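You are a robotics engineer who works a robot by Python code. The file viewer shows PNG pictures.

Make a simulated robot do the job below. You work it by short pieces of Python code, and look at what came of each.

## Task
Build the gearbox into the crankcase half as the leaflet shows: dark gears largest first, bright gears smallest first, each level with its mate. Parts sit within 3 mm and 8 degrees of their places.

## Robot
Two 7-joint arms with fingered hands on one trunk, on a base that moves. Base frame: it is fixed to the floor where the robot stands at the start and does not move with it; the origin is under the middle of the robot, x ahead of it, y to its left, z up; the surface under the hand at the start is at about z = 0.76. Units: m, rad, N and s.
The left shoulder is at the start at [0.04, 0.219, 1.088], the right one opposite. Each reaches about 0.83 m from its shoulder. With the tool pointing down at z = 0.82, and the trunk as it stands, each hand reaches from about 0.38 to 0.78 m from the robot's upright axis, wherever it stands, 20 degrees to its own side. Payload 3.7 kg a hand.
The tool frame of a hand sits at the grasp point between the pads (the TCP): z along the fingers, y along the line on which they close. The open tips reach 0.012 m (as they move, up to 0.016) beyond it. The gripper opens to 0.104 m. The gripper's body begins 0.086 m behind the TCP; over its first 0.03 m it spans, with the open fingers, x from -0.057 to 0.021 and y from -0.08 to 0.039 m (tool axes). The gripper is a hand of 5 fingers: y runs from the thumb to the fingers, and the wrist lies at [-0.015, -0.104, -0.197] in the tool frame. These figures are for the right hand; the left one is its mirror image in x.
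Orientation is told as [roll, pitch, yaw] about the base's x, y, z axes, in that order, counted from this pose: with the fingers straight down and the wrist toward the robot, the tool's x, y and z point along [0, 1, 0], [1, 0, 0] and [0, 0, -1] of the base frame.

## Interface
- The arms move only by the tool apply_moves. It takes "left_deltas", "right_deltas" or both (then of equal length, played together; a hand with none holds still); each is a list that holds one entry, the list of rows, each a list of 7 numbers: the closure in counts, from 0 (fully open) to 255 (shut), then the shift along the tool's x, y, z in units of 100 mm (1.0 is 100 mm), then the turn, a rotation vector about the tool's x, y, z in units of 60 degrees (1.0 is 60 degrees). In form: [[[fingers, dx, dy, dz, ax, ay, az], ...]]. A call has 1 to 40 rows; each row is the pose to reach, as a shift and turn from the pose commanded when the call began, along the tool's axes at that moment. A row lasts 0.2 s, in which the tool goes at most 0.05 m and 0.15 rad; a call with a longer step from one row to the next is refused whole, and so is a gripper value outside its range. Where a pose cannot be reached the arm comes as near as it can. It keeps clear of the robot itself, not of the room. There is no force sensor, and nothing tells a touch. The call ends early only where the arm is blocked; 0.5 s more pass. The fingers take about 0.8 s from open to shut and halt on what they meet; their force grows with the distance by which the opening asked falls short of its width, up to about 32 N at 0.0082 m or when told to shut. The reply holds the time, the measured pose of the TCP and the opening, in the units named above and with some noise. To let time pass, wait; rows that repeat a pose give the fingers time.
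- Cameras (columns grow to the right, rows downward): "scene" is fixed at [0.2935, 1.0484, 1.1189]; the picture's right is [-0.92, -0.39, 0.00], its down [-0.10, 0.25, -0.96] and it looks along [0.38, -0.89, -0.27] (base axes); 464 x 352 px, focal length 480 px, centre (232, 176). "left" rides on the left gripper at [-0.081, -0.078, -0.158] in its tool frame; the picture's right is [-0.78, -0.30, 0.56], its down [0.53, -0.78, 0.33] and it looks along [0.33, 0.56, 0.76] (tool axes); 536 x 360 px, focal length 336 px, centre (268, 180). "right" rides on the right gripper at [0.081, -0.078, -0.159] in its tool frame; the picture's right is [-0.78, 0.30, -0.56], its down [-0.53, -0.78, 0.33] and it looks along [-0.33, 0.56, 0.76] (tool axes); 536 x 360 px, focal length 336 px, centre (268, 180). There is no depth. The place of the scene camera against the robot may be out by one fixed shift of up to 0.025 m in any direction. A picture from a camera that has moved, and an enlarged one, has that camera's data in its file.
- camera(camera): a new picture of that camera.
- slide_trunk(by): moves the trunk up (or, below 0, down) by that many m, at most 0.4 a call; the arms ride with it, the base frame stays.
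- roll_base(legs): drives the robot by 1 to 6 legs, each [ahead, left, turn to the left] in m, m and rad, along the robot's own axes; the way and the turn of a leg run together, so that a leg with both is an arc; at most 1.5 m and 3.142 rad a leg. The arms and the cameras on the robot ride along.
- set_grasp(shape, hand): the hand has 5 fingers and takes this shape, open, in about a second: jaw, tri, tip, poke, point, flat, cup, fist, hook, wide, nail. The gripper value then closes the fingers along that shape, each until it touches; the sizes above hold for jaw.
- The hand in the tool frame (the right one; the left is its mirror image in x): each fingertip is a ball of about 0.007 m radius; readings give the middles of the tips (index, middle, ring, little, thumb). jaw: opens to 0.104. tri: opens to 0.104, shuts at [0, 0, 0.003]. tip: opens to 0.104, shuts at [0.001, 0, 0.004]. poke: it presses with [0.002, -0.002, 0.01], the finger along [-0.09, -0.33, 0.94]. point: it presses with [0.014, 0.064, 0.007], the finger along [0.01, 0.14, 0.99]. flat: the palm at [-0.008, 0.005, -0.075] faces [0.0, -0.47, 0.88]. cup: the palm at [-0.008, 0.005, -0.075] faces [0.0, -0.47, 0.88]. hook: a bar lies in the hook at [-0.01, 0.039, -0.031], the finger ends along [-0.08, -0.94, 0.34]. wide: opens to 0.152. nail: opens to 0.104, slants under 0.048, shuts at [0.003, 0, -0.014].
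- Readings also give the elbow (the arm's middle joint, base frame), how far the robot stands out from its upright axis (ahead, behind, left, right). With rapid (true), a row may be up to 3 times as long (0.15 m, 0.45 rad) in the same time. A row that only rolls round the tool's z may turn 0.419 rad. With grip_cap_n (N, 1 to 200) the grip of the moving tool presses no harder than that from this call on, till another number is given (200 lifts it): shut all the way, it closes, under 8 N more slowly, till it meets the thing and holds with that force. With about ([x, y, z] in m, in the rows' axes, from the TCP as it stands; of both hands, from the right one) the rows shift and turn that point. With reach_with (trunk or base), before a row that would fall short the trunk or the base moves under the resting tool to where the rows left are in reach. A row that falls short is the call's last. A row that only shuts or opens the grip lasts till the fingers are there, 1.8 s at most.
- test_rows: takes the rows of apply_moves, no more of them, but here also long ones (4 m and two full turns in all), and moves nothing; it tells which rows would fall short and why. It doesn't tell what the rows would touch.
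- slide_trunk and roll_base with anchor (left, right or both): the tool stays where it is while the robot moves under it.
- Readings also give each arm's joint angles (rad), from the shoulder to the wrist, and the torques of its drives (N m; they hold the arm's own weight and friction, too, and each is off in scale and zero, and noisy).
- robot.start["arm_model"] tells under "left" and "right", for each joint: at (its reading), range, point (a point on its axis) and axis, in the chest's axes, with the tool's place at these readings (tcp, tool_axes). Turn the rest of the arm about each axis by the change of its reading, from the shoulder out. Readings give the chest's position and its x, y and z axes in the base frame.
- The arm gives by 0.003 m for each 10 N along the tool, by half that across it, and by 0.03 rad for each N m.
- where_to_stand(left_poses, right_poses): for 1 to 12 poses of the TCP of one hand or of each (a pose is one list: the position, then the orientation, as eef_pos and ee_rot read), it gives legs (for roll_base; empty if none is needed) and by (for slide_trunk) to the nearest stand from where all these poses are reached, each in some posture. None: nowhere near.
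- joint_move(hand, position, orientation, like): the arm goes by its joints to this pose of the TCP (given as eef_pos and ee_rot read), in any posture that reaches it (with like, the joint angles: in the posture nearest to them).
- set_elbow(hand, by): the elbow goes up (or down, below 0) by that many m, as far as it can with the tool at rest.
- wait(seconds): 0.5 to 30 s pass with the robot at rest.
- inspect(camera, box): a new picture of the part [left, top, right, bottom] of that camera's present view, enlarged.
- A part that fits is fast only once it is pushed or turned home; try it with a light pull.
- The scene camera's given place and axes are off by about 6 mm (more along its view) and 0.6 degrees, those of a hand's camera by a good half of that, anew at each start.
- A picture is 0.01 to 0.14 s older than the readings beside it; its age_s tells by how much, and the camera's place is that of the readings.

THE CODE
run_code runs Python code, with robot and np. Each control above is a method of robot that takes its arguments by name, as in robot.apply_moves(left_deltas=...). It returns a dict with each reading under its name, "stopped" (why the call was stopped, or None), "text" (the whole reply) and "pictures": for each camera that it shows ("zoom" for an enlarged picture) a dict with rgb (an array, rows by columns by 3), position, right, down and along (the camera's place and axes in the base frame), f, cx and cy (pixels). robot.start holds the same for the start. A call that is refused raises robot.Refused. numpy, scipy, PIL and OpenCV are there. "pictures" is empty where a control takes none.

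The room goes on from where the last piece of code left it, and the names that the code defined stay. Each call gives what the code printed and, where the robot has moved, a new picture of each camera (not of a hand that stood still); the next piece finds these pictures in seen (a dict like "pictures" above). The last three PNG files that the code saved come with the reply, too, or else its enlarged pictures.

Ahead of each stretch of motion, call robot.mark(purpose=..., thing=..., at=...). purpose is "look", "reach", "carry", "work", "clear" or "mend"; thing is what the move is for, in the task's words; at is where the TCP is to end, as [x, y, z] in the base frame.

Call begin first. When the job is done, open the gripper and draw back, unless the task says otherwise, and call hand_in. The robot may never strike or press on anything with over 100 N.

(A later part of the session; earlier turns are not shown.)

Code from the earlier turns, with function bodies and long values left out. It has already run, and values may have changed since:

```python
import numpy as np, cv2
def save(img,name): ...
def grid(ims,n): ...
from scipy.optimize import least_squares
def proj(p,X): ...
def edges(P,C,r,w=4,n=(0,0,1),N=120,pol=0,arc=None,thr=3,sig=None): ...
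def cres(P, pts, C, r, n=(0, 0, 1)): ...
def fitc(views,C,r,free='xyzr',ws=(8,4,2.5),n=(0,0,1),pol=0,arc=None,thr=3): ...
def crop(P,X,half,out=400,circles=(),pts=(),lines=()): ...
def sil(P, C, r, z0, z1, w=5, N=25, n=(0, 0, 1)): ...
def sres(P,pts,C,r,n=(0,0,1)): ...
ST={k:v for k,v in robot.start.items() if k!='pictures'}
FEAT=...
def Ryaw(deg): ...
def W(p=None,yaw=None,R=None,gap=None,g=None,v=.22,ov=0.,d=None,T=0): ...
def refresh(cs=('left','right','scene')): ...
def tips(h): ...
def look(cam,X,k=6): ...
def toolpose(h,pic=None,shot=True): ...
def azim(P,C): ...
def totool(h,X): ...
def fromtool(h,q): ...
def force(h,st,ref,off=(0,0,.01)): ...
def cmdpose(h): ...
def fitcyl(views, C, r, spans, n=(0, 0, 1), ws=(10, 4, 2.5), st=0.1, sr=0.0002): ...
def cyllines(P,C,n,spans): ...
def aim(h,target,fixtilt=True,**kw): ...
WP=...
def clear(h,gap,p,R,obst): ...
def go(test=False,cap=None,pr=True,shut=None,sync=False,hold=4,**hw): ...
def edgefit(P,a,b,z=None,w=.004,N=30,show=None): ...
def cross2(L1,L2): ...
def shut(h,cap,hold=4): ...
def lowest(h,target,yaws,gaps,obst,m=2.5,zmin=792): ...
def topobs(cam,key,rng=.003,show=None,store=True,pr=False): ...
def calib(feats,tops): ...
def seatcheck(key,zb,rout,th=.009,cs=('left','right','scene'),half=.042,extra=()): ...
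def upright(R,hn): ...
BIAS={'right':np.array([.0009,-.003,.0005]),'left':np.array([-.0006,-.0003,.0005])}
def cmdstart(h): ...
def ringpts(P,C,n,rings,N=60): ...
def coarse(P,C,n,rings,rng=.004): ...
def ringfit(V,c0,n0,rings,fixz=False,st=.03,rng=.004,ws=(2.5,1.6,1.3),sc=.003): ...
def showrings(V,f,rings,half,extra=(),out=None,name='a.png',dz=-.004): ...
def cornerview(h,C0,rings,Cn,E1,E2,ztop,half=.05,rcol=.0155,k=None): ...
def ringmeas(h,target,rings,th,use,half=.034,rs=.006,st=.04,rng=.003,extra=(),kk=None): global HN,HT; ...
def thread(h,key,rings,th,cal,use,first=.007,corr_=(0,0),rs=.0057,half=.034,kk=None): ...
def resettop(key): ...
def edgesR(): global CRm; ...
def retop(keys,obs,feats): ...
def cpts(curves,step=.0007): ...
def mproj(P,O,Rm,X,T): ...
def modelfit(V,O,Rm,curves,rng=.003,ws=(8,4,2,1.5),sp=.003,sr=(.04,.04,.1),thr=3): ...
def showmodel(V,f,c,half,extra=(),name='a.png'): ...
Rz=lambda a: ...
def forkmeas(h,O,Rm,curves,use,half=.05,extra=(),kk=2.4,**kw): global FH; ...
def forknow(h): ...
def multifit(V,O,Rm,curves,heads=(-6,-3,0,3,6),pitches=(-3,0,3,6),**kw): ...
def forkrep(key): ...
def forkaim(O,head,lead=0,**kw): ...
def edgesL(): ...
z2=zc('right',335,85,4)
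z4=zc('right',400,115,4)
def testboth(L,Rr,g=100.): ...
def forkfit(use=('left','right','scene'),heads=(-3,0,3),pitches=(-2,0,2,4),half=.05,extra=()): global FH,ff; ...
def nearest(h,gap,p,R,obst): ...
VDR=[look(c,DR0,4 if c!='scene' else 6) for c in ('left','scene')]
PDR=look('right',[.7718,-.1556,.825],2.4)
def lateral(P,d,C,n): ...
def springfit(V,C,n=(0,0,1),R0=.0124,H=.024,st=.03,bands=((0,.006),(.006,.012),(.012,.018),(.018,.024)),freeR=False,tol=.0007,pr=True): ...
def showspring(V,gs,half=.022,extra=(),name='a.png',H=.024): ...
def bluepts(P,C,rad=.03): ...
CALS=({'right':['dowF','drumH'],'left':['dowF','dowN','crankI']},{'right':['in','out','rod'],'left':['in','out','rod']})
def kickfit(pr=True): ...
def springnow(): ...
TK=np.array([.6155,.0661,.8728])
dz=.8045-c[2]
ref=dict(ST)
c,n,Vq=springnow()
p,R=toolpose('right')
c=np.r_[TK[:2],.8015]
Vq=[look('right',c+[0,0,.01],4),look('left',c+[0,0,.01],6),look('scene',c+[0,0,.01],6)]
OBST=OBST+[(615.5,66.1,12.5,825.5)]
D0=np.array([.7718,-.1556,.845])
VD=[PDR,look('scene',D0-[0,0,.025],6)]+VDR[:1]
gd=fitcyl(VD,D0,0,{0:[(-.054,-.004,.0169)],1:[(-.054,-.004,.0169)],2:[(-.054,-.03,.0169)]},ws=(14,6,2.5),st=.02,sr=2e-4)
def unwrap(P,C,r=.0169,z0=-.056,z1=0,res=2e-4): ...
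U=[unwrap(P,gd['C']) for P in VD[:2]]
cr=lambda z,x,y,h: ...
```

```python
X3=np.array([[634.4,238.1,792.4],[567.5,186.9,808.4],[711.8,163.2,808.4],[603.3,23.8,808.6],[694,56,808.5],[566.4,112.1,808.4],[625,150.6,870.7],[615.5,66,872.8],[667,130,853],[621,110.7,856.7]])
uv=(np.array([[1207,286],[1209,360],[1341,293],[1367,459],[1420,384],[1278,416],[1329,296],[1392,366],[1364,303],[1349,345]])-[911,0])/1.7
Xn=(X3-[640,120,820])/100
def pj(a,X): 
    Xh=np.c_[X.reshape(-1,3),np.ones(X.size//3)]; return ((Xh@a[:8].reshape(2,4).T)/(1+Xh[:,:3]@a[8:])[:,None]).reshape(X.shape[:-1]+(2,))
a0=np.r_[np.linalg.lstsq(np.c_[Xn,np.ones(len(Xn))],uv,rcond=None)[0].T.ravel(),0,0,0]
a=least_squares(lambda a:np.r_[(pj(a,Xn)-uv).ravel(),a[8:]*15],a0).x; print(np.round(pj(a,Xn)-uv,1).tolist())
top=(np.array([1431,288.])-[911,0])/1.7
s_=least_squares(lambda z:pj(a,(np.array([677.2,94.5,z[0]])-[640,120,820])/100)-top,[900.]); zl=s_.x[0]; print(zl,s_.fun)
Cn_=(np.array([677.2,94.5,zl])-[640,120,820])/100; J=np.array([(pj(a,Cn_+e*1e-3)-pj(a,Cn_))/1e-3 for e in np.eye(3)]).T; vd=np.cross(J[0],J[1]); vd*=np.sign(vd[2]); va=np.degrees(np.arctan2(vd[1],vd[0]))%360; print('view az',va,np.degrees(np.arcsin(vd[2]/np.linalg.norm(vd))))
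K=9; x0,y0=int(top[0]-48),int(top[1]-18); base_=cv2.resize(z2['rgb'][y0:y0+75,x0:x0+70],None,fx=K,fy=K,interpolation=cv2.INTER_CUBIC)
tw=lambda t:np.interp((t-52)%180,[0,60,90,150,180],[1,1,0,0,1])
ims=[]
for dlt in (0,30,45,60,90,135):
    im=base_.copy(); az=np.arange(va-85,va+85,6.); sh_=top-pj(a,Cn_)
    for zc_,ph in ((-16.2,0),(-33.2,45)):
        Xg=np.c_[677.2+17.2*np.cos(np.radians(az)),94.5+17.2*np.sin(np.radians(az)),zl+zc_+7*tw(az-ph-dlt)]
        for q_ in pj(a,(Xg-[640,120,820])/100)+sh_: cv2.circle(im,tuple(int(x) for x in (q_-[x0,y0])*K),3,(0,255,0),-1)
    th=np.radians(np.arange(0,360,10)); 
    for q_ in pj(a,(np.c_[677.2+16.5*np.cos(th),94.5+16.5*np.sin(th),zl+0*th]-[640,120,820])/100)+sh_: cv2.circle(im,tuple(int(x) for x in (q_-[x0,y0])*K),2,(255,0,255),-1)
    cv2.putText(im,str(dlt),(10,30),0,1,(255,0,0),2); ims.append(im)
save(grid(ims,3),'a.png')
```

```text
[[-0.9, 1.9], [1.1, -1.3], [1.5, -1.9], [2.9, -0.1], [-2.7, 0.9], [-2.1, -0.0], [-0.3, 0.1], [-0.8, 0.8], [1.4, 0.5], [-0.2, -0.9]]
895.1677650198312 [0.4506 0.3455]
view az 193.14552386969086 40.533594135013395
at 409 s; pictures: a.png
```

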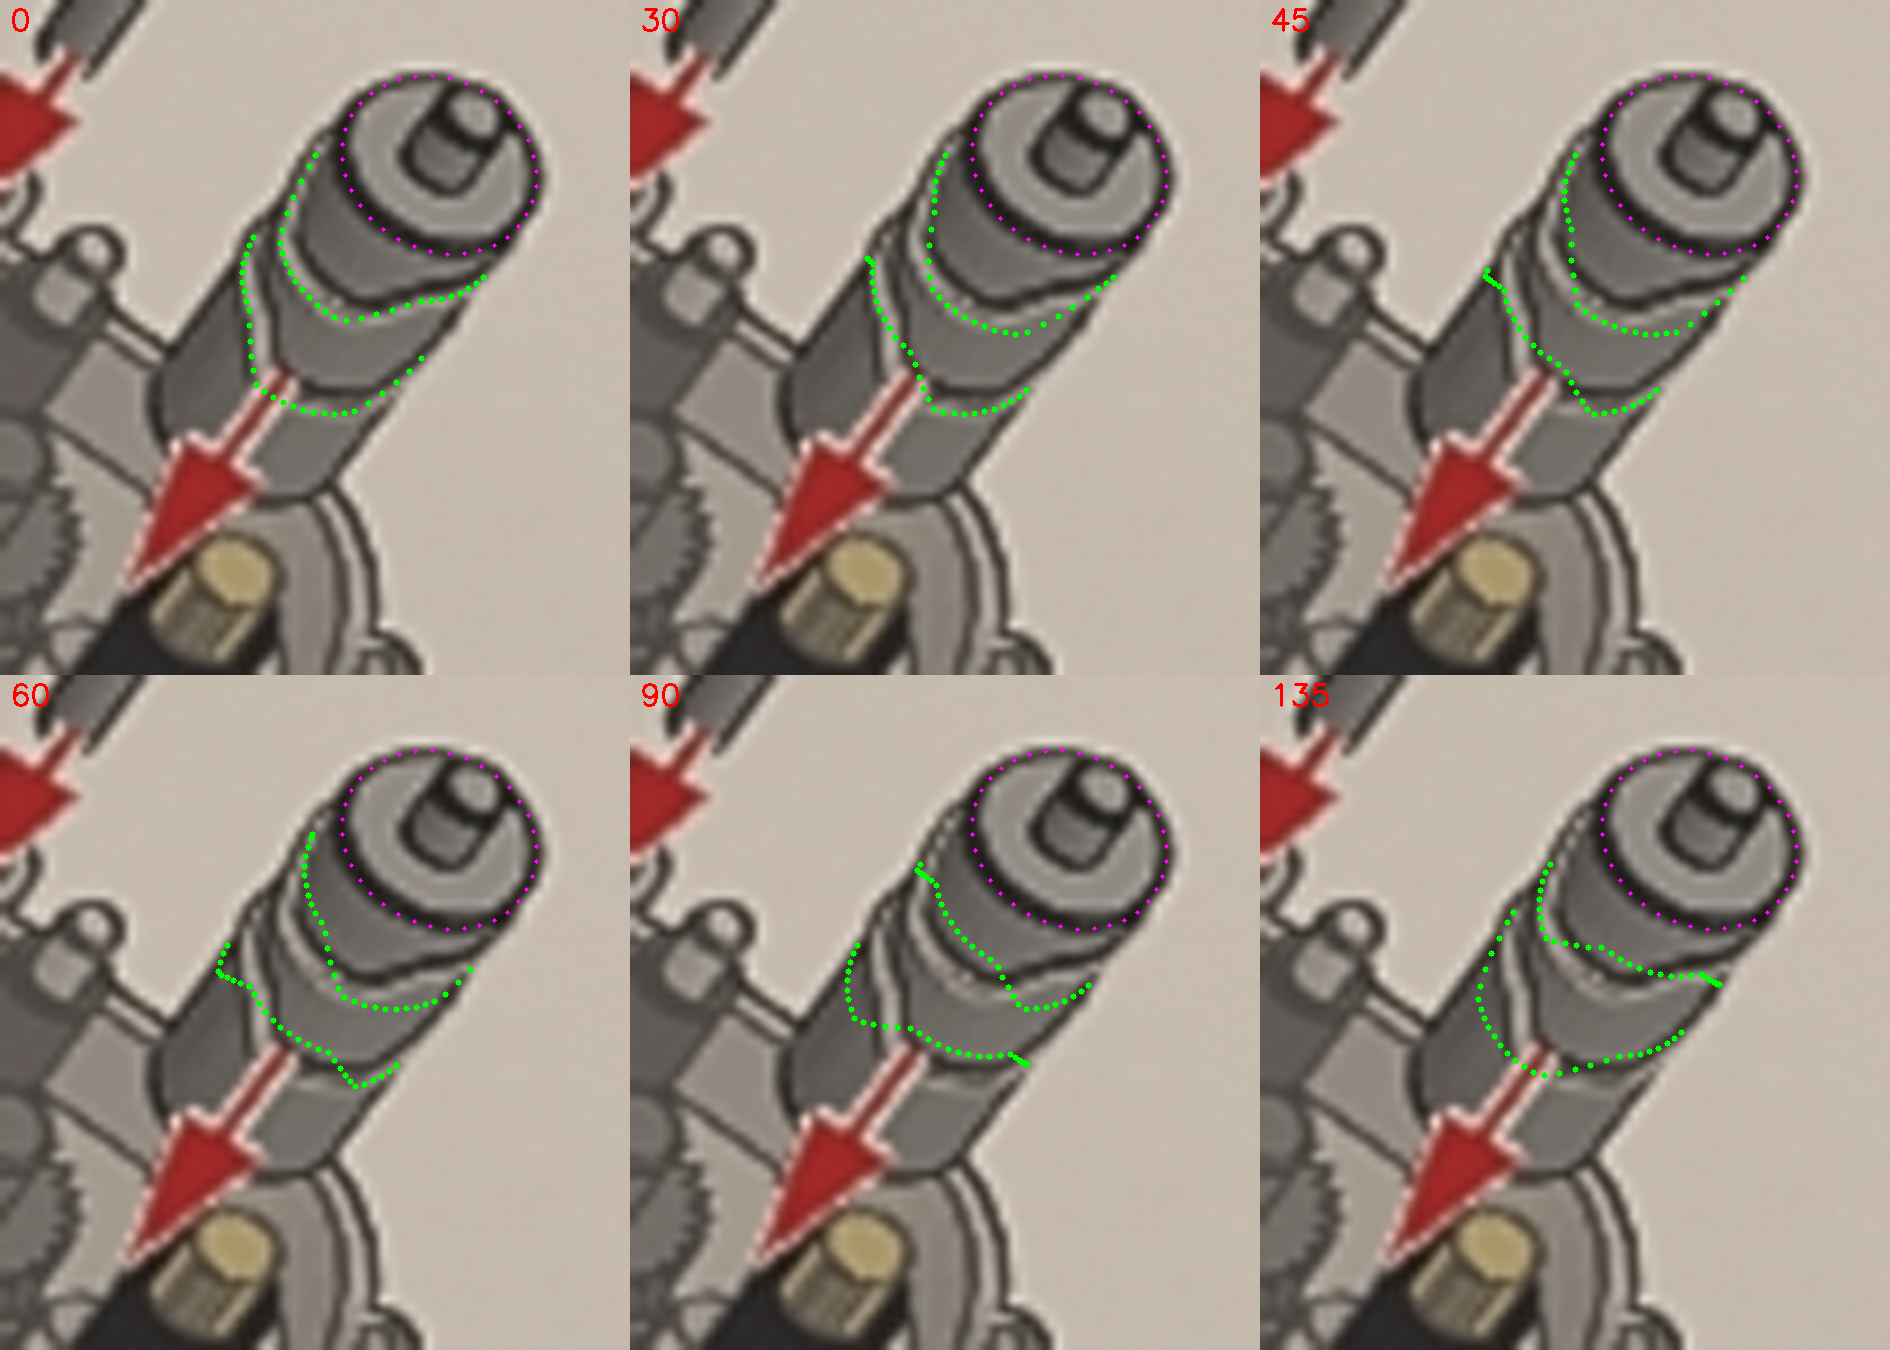

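```python
DH=FEAT['drumH'][:3].copy(); print(DH)
for y in (-10,0,5,10,15,20,30):
    print(y,[nearest('right',g_,np.r_[DH[:2]*1000,840],Ryaw(y),OBST) for g_ in (30,42)])
pd=np.r_[.7720,-.1563,.8375]
wr=[W([pd[0]-.004,pd[1]+.003,.895],yaw=10,gap=.050,v=.25),W(pd,ov=.2,v=.1)]
pl=go(right=wr,sync=True,test=True)
OD=[(772,-156.3,17,845),(772,-156.3,6,854.5)]
print([(np.round(p_*1000).tolist(),nearest('right',48,p_*1000,R_,OBST+OD)[0]) for p_,R_,g_ in pl['right'][1]])
```

```text
[0.6772 0.0946 0.7908]
-10 [(5.1, [-0.0, -25.0, -7.0], (620.9, 110.6, 20.5, 842.5)), (0.0, [-0.0, -30.0, -3.0], (620.9, 110.6, 20.5, 842.5))]
0 [(6.4, [-0.0, -25.0, -7.0], (620.9, 110.6, 20.5, 842.5)), (1.9, [-0.0, -30.0, -3.0], (620.9, 110.6, 20.5, 842.5))]
5 [(7.5, [-0.0, -25.0, -7.0], (620.9, 110.6, 20.5, 842.5)), (3.4, [-0.0, -30.0, -3.0], (620.9, 110.6, 20.5, 842.5))]
10 [(8.8, [-0.0, -25.0, -7.0], (620.9, 110.6, 20.5, 842.5)), (5.1, [-0.0, -30.0, -3.0], (620.9, 110.6, 20.5, 842.5))]
15 [(10.3, [-0.0, -25.0, -7.0], (620.9, 110.6, 20.5, 842.5)), (7.2, [-0.0, -30.0, -3.0], (620.9, 110.6, 20.5, 842.5))]
20 [(12.0, [-0.0, -25.0, -7.0], (620.9, 110.6, 20.5, 842.5)), (9.4, [-0.0, -30.0, -3.0], (620.9, 110.6, 20.5, 842.5))]
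30 [(14.8, [8.0, 22.0, 4.0], (666.9, 130.1, 8.4, 842.6)), (14.2, [-0.0, -30.0, -3.0], (620.9, 110.6, 20.5, 842.5))]
12 rows every row is in reach
[([621.0, 55.0, 906.0], 27.6), ([637.0, 33.0, 905.0], 30.7), ([660.0, 0.0, 903.0], 57.1), ([687.0, -37.0, 901.0], 99.1), ([714.0, -76.0, 899.0], 73.0), ([738.0, -111.0, 897.0], 45.3), ([757.0, -138.0, 896.0], 34.2), ([767.0, -152.0, 893.0], 33.7), ([769.0, -154.0, 880.0], 24.6), ([770.0, -155.0, 861.0], 11.3), ([772.0, -156.0, 845.0], 6.8), ([772.0, -156.0, 838.0], 6.4)]
at 409 s; pictures: scene
```

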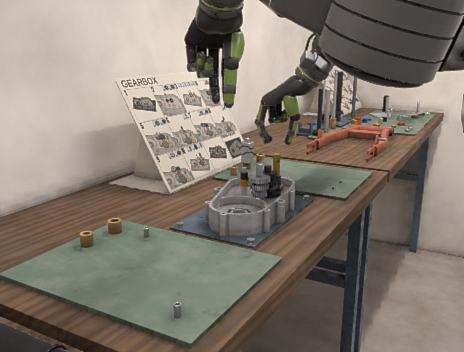

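```python
robot.mark(purpose='reach',thing='shift drum',at=[float(x) for x in pd])
wr=[W([pd[0]-.003,pd[1]+.002,.893],yaw=22,gap=.050,v=.25),W(pd+[-.0005,-.001,0],ov=.22,v=.1)]
r=go(right=wr,sync=True)
refresh()
D0=np.array([.772,-.1563,.845])
VD=[look('right',D0-[0,0,.015],2.6),look('scene',D0-[0,0,.025],6)]
g1=fitc(VD[:1],D0+[0,0,.0095],.005,free='xyr',ws=(16,6,2.5)); print('pin',np.round(g1['C']*1000,2),round(g1['r']*1000,2),g1['med'],'in hand',np.round(totool('right',g1['C'])*1000,2))
gd=fitcyl(VD,D0,0,{0:[(-.054,-.02,.0169)],1:[(-.054,-.02,.0169)]},ws=(14,6,2.5),st=.01,sr=1e-4)
print(np.round(gd['C']*1000,2),np.round(gd['tilt'],2),gd['dr'],gd['med'],'in hand',np.round(totool('right',gd['C'])*1000,2))
save(grid([crop(P,D0-[0,0,.02],.05,800,[(gd['C'],.0159),(gd['C']-gd['n']*.056,.0169),(g1['C'],.005)]+[(t,.007,t-P['position']) for t in tips('right')[[0,1,4]]],lines=cyllines(P,gd['C'],gd['n'],[(-.056,0,.0169+gd['dr'])])) for P in VD],2),'a.png')
```

```text
right t 412.1 n 12 at [ 770.39 -157.15  836.15] rpy [ 0.41 -0.07 21.7 ] err [-1.11  0.15 -1.35] [ 0.41  0.09 -0.3 ] gap 0.0487 stopped None
pin [ 773.61 -158.45  854.5 ] 5.11 0.20453319726222696 in hand [ -2.26   2.53 -18.36]
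[ 772.97 -158.08  845.  ] [-0.09 -0.15] 1.2961988235513809e-05 [np.float64(0.78), np.float64(0.35)] in hand [-1.75  2.06 -8.86]
at 412 s; pictures: scene, right, a.png
```

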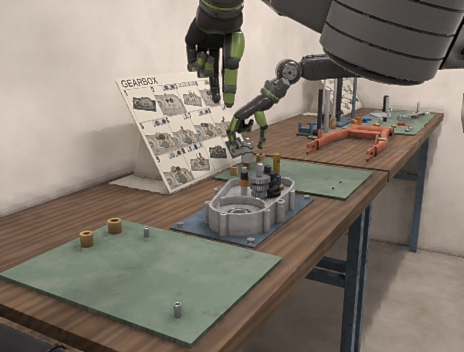

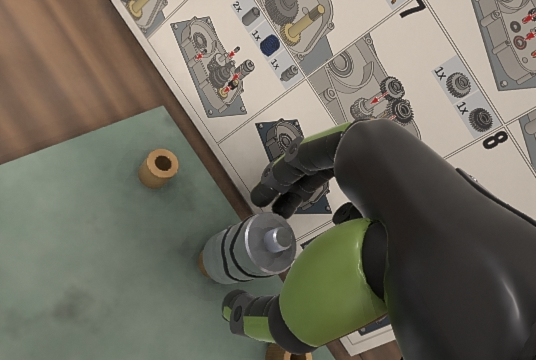

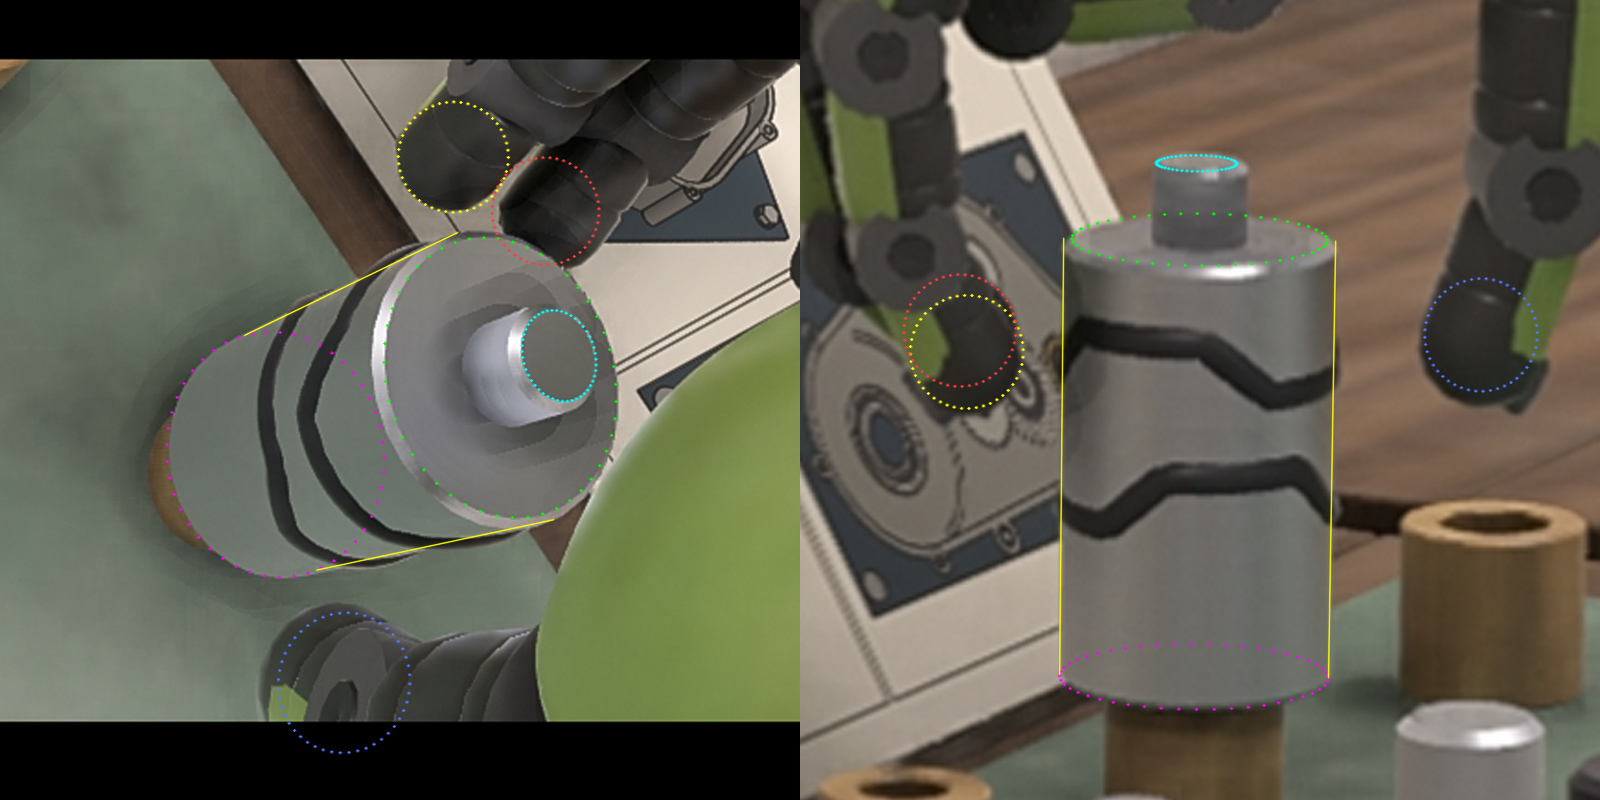

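```python
p,R=toolpose('right'); lag=cmdpose('right')+BIAS['right']; print(np.round(lag*1000,2))
d=R@np.array([-.0019,.0026,0])*.85; d[2]=.0006
r=go(right=[W(d=d,T=.5)],shut='right',cap=18,hold=5)
refresh()
print((np.array(ST['right_fingertips'])[[0,1,4]]*1000).round(1).tolist())
VD=[look('right',D0-[0,0,.015],2.6),look('scene',D0-[0,0,.025],6)]
gd=fitcyl(VD,gd['C'],0,{0:[(-.054,-.03,.0169)],1:[(-.054,-.02,.0169)]},ws=(14,6,2.5),st=.02,sr=1e-4)
print(np.round(gd['C']*1000,2),np.round(gd['tilt'],2),gd['dr'],gd['med'],'in hand',np.round(totool('right',gd['C'])*1000,2))
save(grid([crop(P,D0-[0,0,.02],.05,800,[(gd['C'],.0159,gd['n']),(gd['C']-gd['n']*.056,.0169,gd['n']),(gd['C']+gd['n']*.0095,.005,gd['n'])],lines=cyllines(P,gd['C'],gd['n'],[(-.056,0,.0169+gd['dr'])])) for P in VD],2),'a.png')
```

```text
[ 0.41 -0.67  0.19]
right t 415.2 n 3 at [ 770.86 -156.33  836.02] rpy [ 0.24 -0.02 21.61] err [-2.19  1.5  -0.73] [-0.18 -0.01 -0.09] gap 0.0241 stopped None
[[10.2, 18.6, 5.0], [-9.0, 19.0, 3.9], [0.8, -21.6, 1.9]]
[ 772.17 -158.93  845.  ] [-0.73 -0.07] -8.57962099528495e-06 [np.float64(1.41), np.float64(0.3)] in hand [-2.86  0.27 -8.99]
at 415 s; pictures: scene, right, a.png
```

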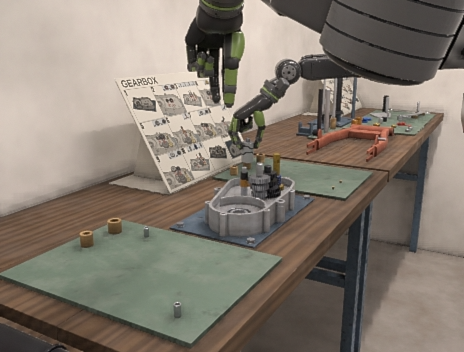

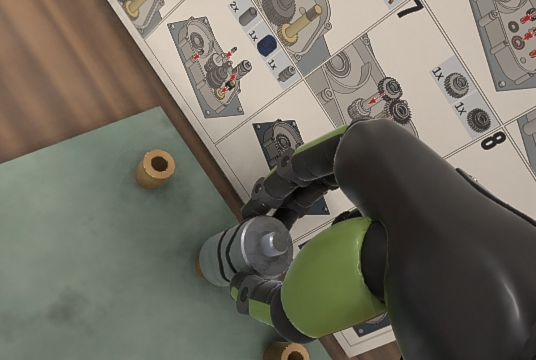

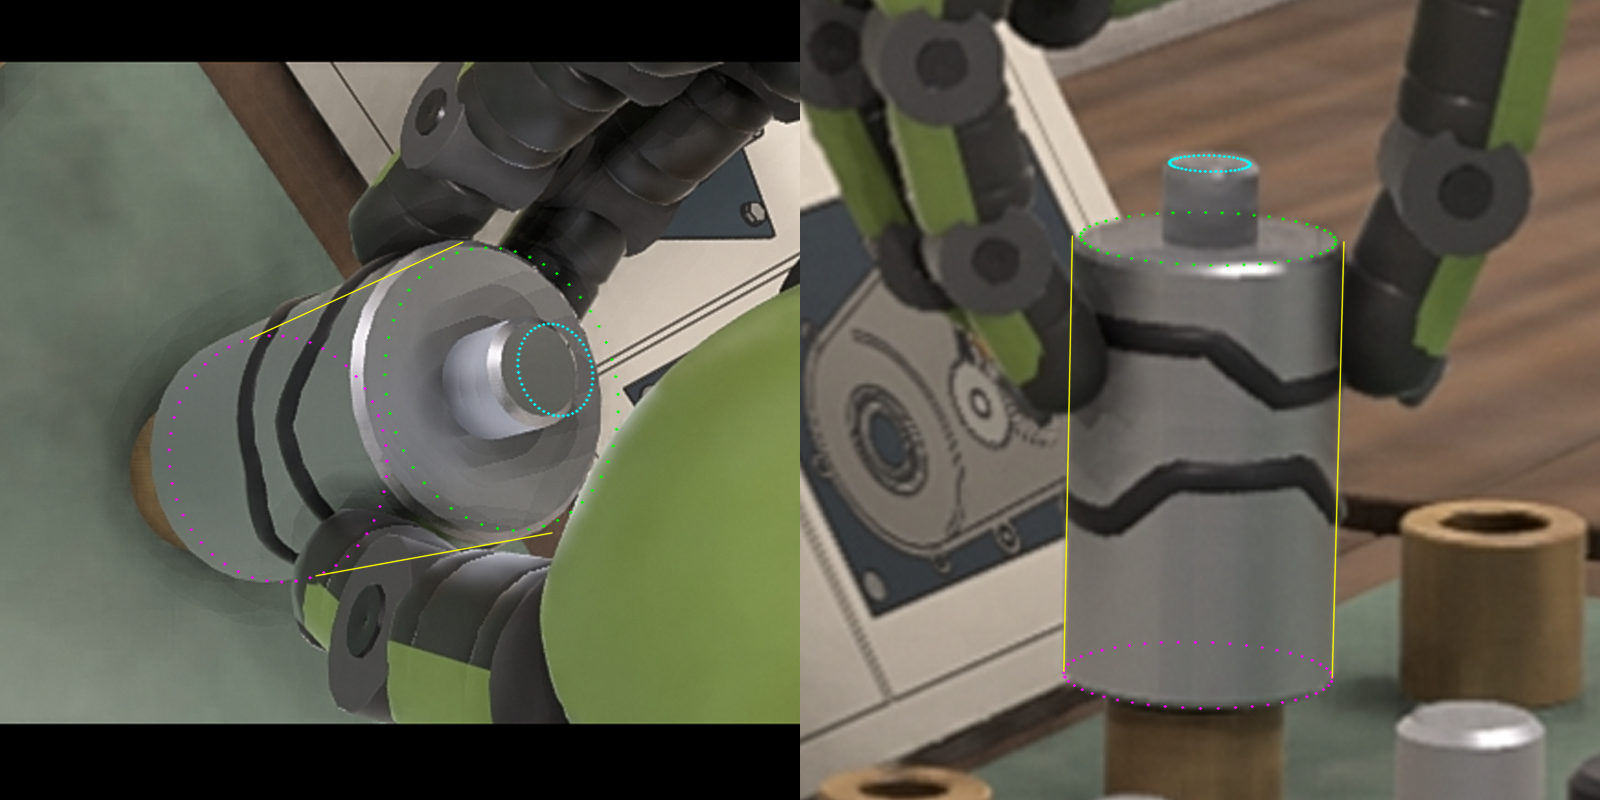

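```python
p,R=toolpose('right')
robot.mark(purpose='carry',thing='shift drum',at=[float(DH[0]),float(DH[1]),.84])
r=go(right=[W(d=[0,0,.045],v=.07)])
refresh()
print((np.array(ST['right_fingertips'])[[0,1,4]]*1000).round(1).tolist())
C1=fromtool('right',[-.001,-.0013,-.009])
VD=[look('right',C1-[0,0,.02],2.4),look('scene',C1-[0,0,.035],6)]
gd=fitcyl(VD,C1,0,{0:[(-.054,-.036,.0169)],1:[(-.054,-.036,.0169),(-.024,-.019,.0169)]},ws=(14,6,2.5),st=.02,sr=1e-4)
print(np.round(gd['C']*1000,2),np.round(gd['tilt'],2),gd['dr'],gd['med'],'in hand',np.round(totool('right',gd['C'])*1000,2))
save(grid([crop(P,C1-[0,0,.035],.055,900,[(gd['C'],.0159,gd['n']),(gd['C']-gd['n']*.056,.0169,gd['n']),(gd['C']+gd['n']*.0095,.005,gd['n']),(gd['C']-gd['n']*.076,.0048,gd['n'])],lines=cyllines(P,gd['C'],gd['n'],[(-.056,0,.0169+gd['dr']),(-.075,-.056,.0058)])) for P in VD],2),'a.png')
```

```text
right t 416.6 n 5 at [ 774.28 -156.15  881.05] rpy [ 0.34  0.   21.57] err [3.42 0.18 0.03] [ 0.09  0.06 -0.03] gap 0.0229 stopped None
[[9.8, 18.2, 4.0], [-9.0, 19.0, 3.9], [0.8, -21.6, 1.9]]
[ 775.19 -160.57  890.05] [-0.38 -0.17] 5.212484903607295e-05 [np.float64(1.19), np.float64(0.21)] in hand [-4.39 -0.78 -9.02]
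at 417 s; pictures: scene, right, a.png
```

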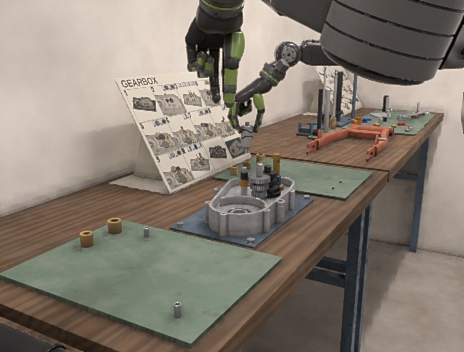

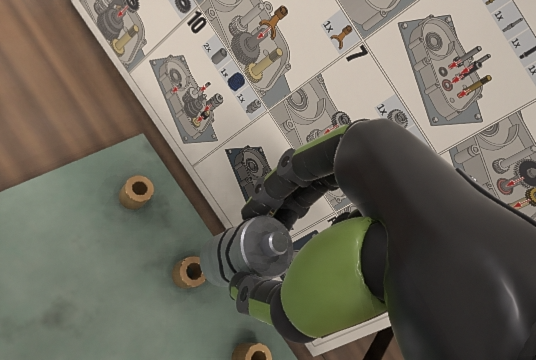

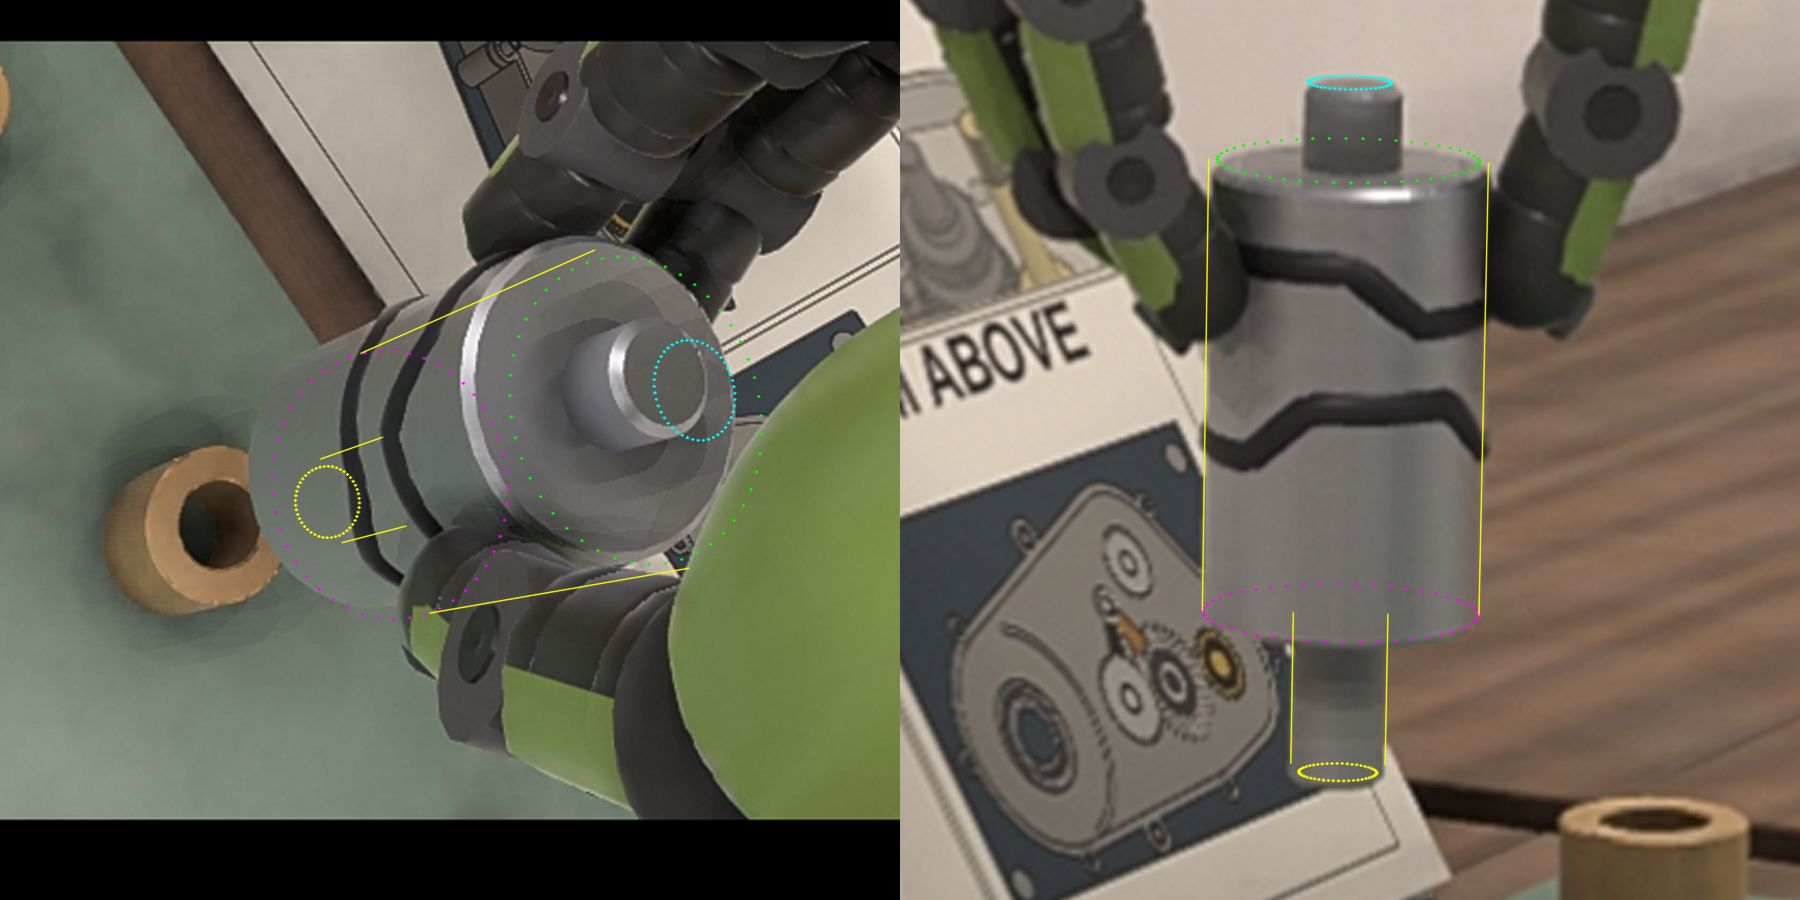

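```python
def partfit(items,tip,n,ws=(14,6,3,2),st=.03,sp=.004,pr=True):
    """items: (P,'ring',t,r,side) or (P,'sil',t0,t1,r); t along the axis from the tip"""
    n=np.array(n,float); v=np.r_[tip,n[:2]/n[2]]; v0=v.copy(); nn=lambda u:np.r_[u[3:5],1]/np.linalg.norm(np.r_[u[3:5],1])
    for w in ws:
        E=[]
        for it in items:
            P=it[0]; k=np.linalg.norm(v[:3]-P['position'])/P['f']; wp=max(1.8,min(w,w*1e-4/k*1.6))
            if it[1]=='ring':
                C=v[:3]+nn(v)*it[2]; a=azim(P,C); sd=it[4]
                arc=None if sd is None else ((a-65,a+65) if sd=='near' else (a+115,a+245) if sd=='far' else (a+sd[0],a+sd[1]))
                E.append(edges(P,C,it[3],wp,nn(v),N=80 if sd is None else 40,arc=arc,thr=2.5))
            else:
                E.append(sil(P,v[:3],it[4],v[2]+it[2]*nn(v)[2],v[2]+it[3]*nn(v)[2],wp,N=max(5,int((it[3]-it[2])/.001)),n=nn(v)))
        rs=lambda u:[np.zeros(0) if len(e)==0 else cres(it[0],e,u[:3]+nn(u)*it[2],it[3],nn(u)) if it[1]=='ring' else sres(it[0],e,u[:3],it[4],nn(u)) for it,e in zip(items,E)]
        def F(u):
            e=np.concatenate(rs(u)); fs=max(.35,w/8); return np.r_[np.sign(e)*fs*np.sqrt(np.log1p((e/fs)**2)),(u[3:5]-v0[3:5])/st*.5,(u[:3]-v0[:3])/sp*.5]
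        v=least_squares(F,v,x_scale=[1e-4]*3+[1e-2]*2).x
    md=[(len(e),round(float(np.median(np.abs(e))),2) if len(e) else None) for e in rs(v)]
    return dict(C=v[:3],n=nn(v),tilt=np.degrees(v[3:5]),med=md)
def showpart(V,f,rings,spans,c,half,extra=(),name='a.png'):
    out=600 if len(V)>2 else 880
    save(grid([crop(P,c,half,out,[(f['C']+f['n']*t,r_,f['n']) for t,r_ in rings]+list(extra),lines=cyllines(P,f['C'],f['n'],spans)) for P in V],len(V)),name)
DRR=[(.076,.0159),(.020,.0169),(.0855,.005),(0,.0048)]; DRS=[(.02,.075,.0169),(.001,.02,.0058)]
def drumitems(own,others):
    it=[(own,'ring',.076,.0159,None),(own,'ring',.0855,.005,None),(own,'ring',.020,.0169,'near'),(own,'sil',.022,.04,.0169)]
    for P,stub in others:
        it+=[(P,'sil',.022,.04,.0169),(P,'ring',.0855,.005,None),(P,'ring',.020,.0169,'near')]+([(P,'sil',.002,.012,.0058)] if stub else [])
    return it
p,R=toolpose('right'); n=R@np.array([0,0,-1.]); tip=fromtool('right',[-.001,-.0005,.0672])
f=partfit(drumitems(VD[0],[(VD[1],1)]),tip,n,ws=(24,10,4,2)); print(np.round(f['C']*1000,2),np.round(f['tilt'],2),f['med'],'in hand',np.round(totool('right',f['C'])*1000,2))
showpart(VD,f,DRR,DRS,f['C']+[0,0,.04],.055)
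```

```text
[ 774.65 -156.98  814.44] [-1.13  0.01] [(77, 0.41), (74, 0.43), (30, 0.27), (19, 0.33), (34, 0.3), (60, 0.17), (38, 0.74), (20, 0.17)] in hand [-1.3   0.05 66.6 ]
at 417 s; pictures: a.png
```

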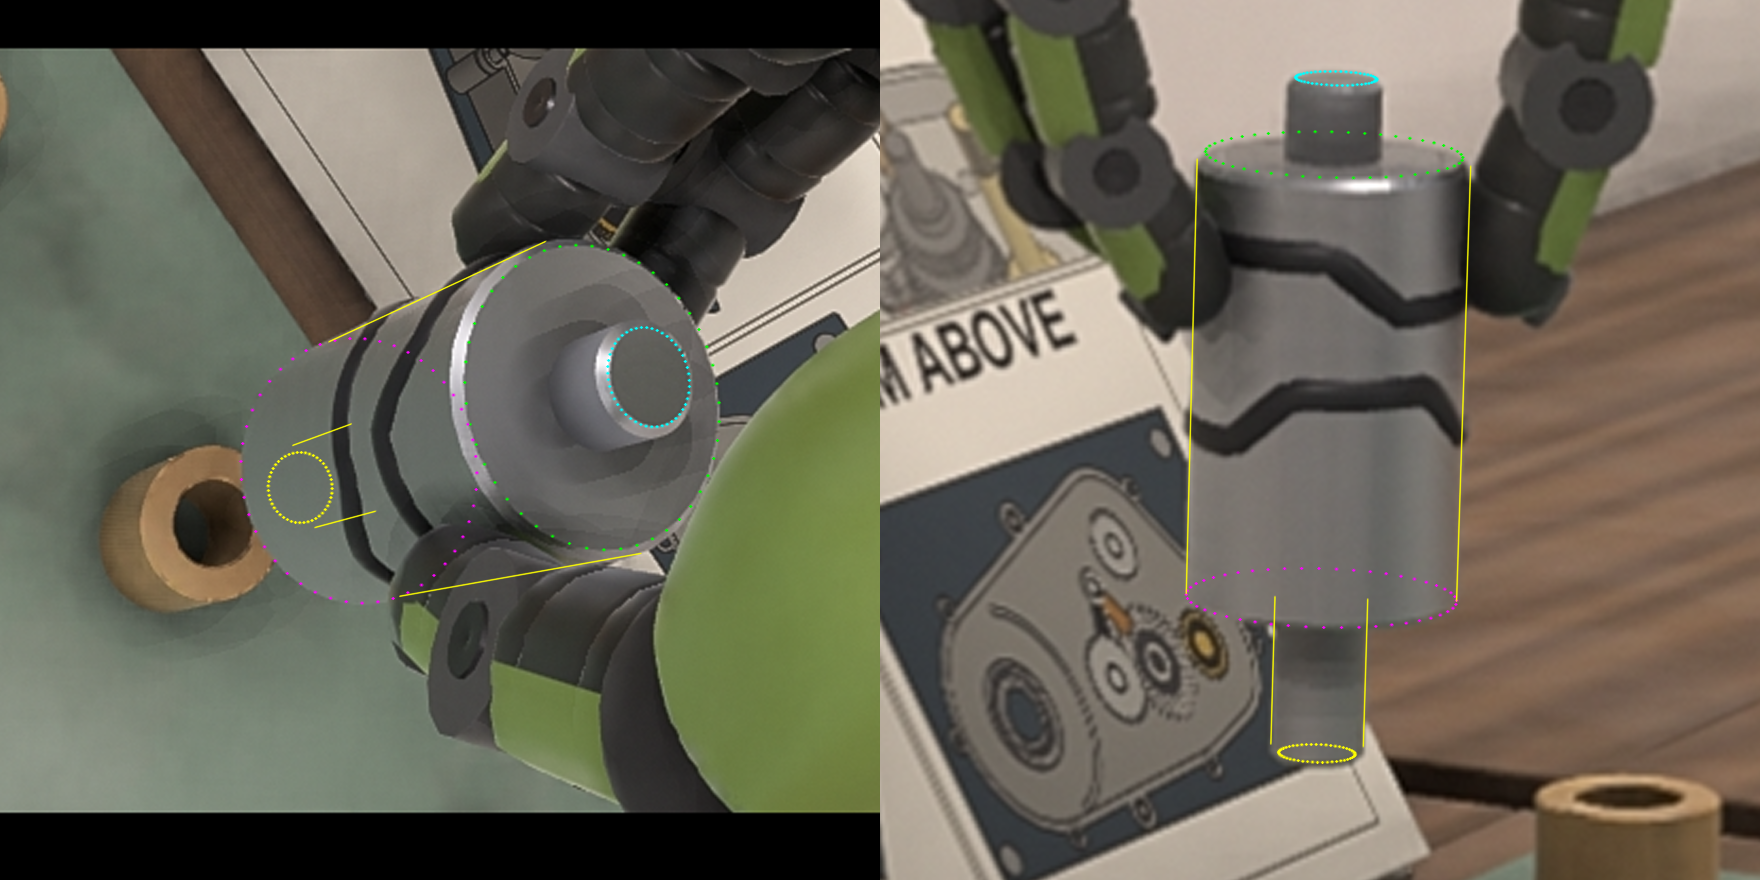

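```python
p,R=toolpose('right'); HT=totool('right',f['C']); HN=R.T@f['n']
Rt=upright(R,HN); pt=DH+[0,-.0015,.009]-Rt@HT
wr=[W(d=[-.003,.01,.018],T=.6),W([pt[0]+.001,pt[1]-.003,.899],R=Rt,ov=.9,v=.17),W(pt,ov=.25,v=.07)]
pl=go(right=wr,sync=True,test=True); ok=True
RIM=[(x,y,2,808.5) for x,y in WP]
for p_,R_,g_ in pl['right'][1]:
    b=(p_+R_@HT)*1000; cg_=min(min(np.hypot(max(np.hypot(b[0]-o[0],b[1]-o[1])-o[2]-r_,0),max(b[2]+t-o[3],0)) for t,r_ in((0,6),(20,17))) for o in OBST+RIM); ch=clear('right',26,p_*1000,R_,OBST)
    print(np.round(b),round(ch,1),round(cg_,1)); ok&=(cg_>8 and ch>8)
if ok:
    r=go(right=wr,sync=True); refresh()
    print((np.array(ST['right_fingertips'])[[0,1,4]]*1000).round(1).tolist())
```

```text
15 rows every row is in reach
[ 773. -155.  820.] 223.6 210.3
[ 767. -140.  828.] 211.5 196.0
[ 759. -119.  833.] 193.5 175.7
[750. -95. 833.] 171.3 151.6
[739. -68. 833.] 146.6 124.0
[728. -38. 833.] 122.2 95.4
[716.  -8. 833.] 100.9 68.0
[705.  21. 833.] 75.0 40.9
[695.  47. 833.] 54.6 24.7
[687.  68. 833.] 42.6 24.0
[681.  83. 832.] 38.3 25.8
[678.  90. 829.] 36.4 17.6
[678.  91. 818.] 32.6 14.8
[677.  93. 806.] 26.3 13.5
[677.  93. 800.] 23.5 12.9
right t 420.5 n 15 at [674.81  94.33 865.94] rpy [ 0.6   0.92 21.94] err [-3.31  0.42 -0.5 ] [-0.1  -0.18  0.37] gap 0.0228 stopped None
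[[8.7, 18.4, 4.8], [-9.0, 19.0, 3.9], [0.8, -21.6, 1.9]]
at 421 s; pictures: scene, right
```

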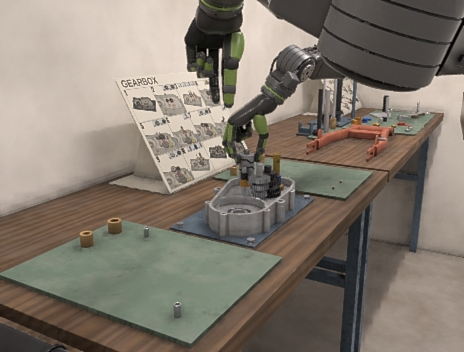

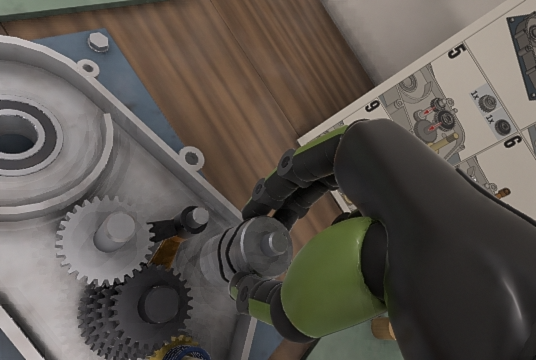

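```python
CALM=({'right':['dowF'],'left':['dowF','dowN','crankI']},{'right':['in','out','rod'],'left':['in','out','rod']})
calib(*CALM)
def drummeas(ws=(16,8,4,2),stub=(0,0)):
    global HT,HN,f
    p,R=toolpose('right'); tip=p+R@HT; n=R@HN; mid=tip+n*.04
    V=[look('right',mid+n*.015,2.4),look('left',mid,4),look('scene',mid,6)]
    it=[(V[0],'ring',.076,.0159,None),(V[0],'ring',.0855,.005,None),(V[0],'ring',.020,.0169,'near'),(V[0],'sil',.022,.04,.0169),
        (V[1],'ring',.076,.0159,None),(V[1],'ring',.0855,.005,None),(V[1],'sil',.022,.04,.0169),(V[2],'sil',.022,.04,.0169),(V[2],'ring',.0855,.005,None),(V[2],'sil',.077,.084,.006)]
    f=partfit(it,tip,n,ws=ws); print('tip-hole',np.round((f['C']-FEAT['drumH'][:3])*1000,2),'tilt',np.round(f['tilt'],2),f['med'],'in hand',np.round(totool('right',f['C'])*1000,2),'was',np.round(HT*1000,2))
    HT=totool('right',f['C']); HN=R.T@f['n']
    showpart(V,f,DRR,DRS,f['C']+[0,0,.038],.055,extra=[(FEAT['drumH'][:3],.0061)]); return V
V=drummeas()
```

```text
used [('r', 'dowF'), ('l', 'dowN'), ('l', 'crankI'), ('r', 'tIn'), ('r', 'tOut'), ('r', 'tRod'), ('l', 'tIn'), ('l', 'tOut'), ('l', 'tRod')]
tip-hole [-2.06  0.55  7.79] tilt [0.08 0.29] [(77, 0.62), (72, 0.26), (38, 0.17), (16, 0.43), (76, 0.75), (72, 0.35), (30, 0.37), (21, 0.42), (79, 0.11), (12, 0.08)] in hand [-1.54 -0.21 66.83] was [-1.3   0.05 66.6 ]
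at 421 s; pictures: a.png
```

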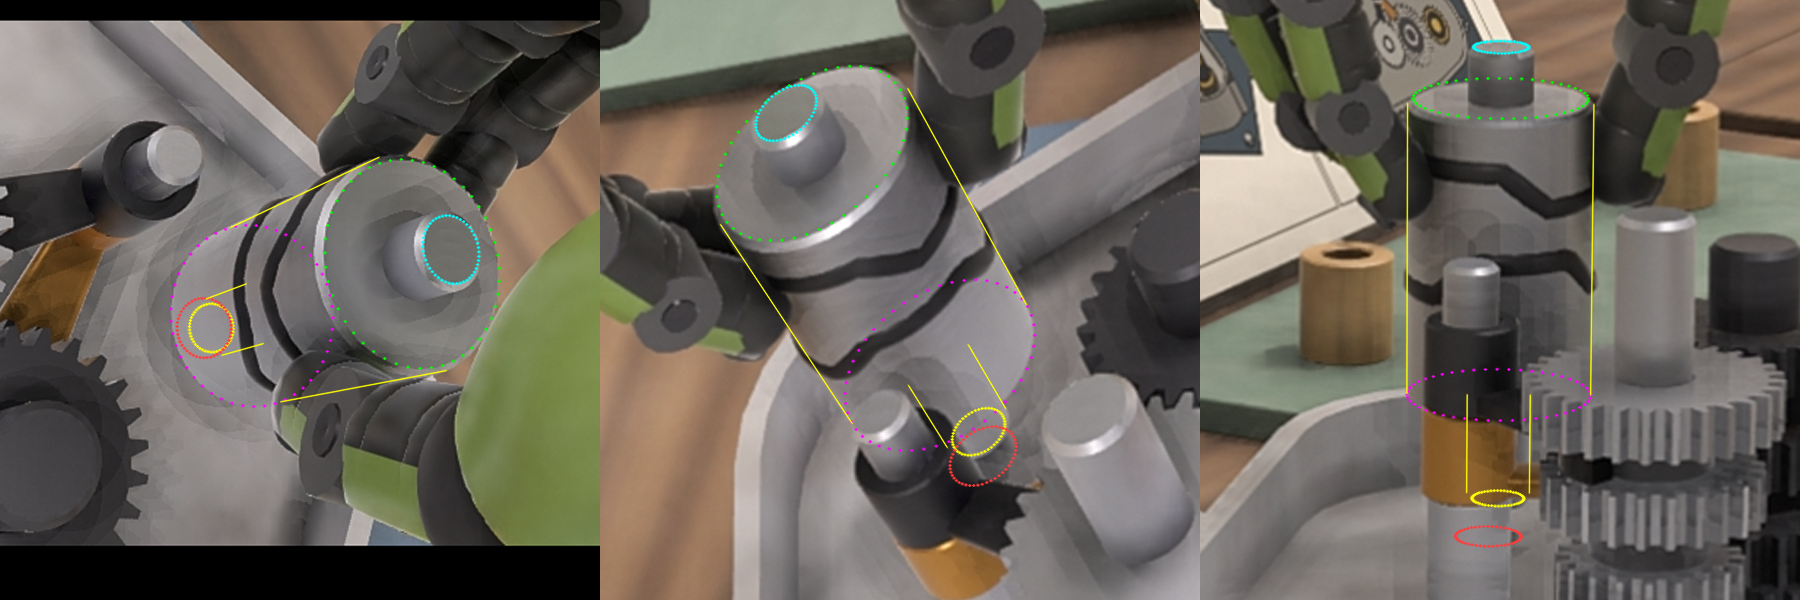

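```python
DH=FEAT['drumH'][:3].copy(); lag=cmdpose('right')+BIAS['right']; print(np.round(lag*1000,2))
b=f['C']-DH
w=aim('right',DH+np.r_[b[:2]*.25,.0022],T=.7)
r=go(right=[w]); refresh(); calib(*CALM); V=drummeas(ws=(8,4,2)); print(np.round((cmdpose('right')+BIAS['right'])*1000,2))
```

```text
[ 1.   -2.97 -0.37]
right t 421.4 n 4 at [677.47  94.76 860.13] rpy [ 0.54  0.99 22.04] err [ 0.03 -0.86  0.22] [-0.39  0.13  0.08] gap 0.0228 stopped None
   used [('r', 'dowF'), ('l', 'dowF'), ('l', 'dowN'), ('l', 'crankI'), ('r', 'tIn'), ('r', 'tOut'), ('r', 'tRod'), ('l', 'tIn'), ('l', 'tOut'), ('l', 'tRod')]
tip-hole [-0.22 -1.39  2.96] tilt [-0.11  0.55] [(77, 0.47), (69, 0.4), (40, 0.11), (18, 0.44), (76, 0.38), (77, 0.62), (29, 0.54), (23, 0.28), (77, 0.13), (14, 0.39)] in hand [-1.62 -0.23 66.47] was [-1.54 -0.21 66.83]
[ 0.5  -1.88 -0.79]
at 421 s; pictures: scene, right, a.png
```

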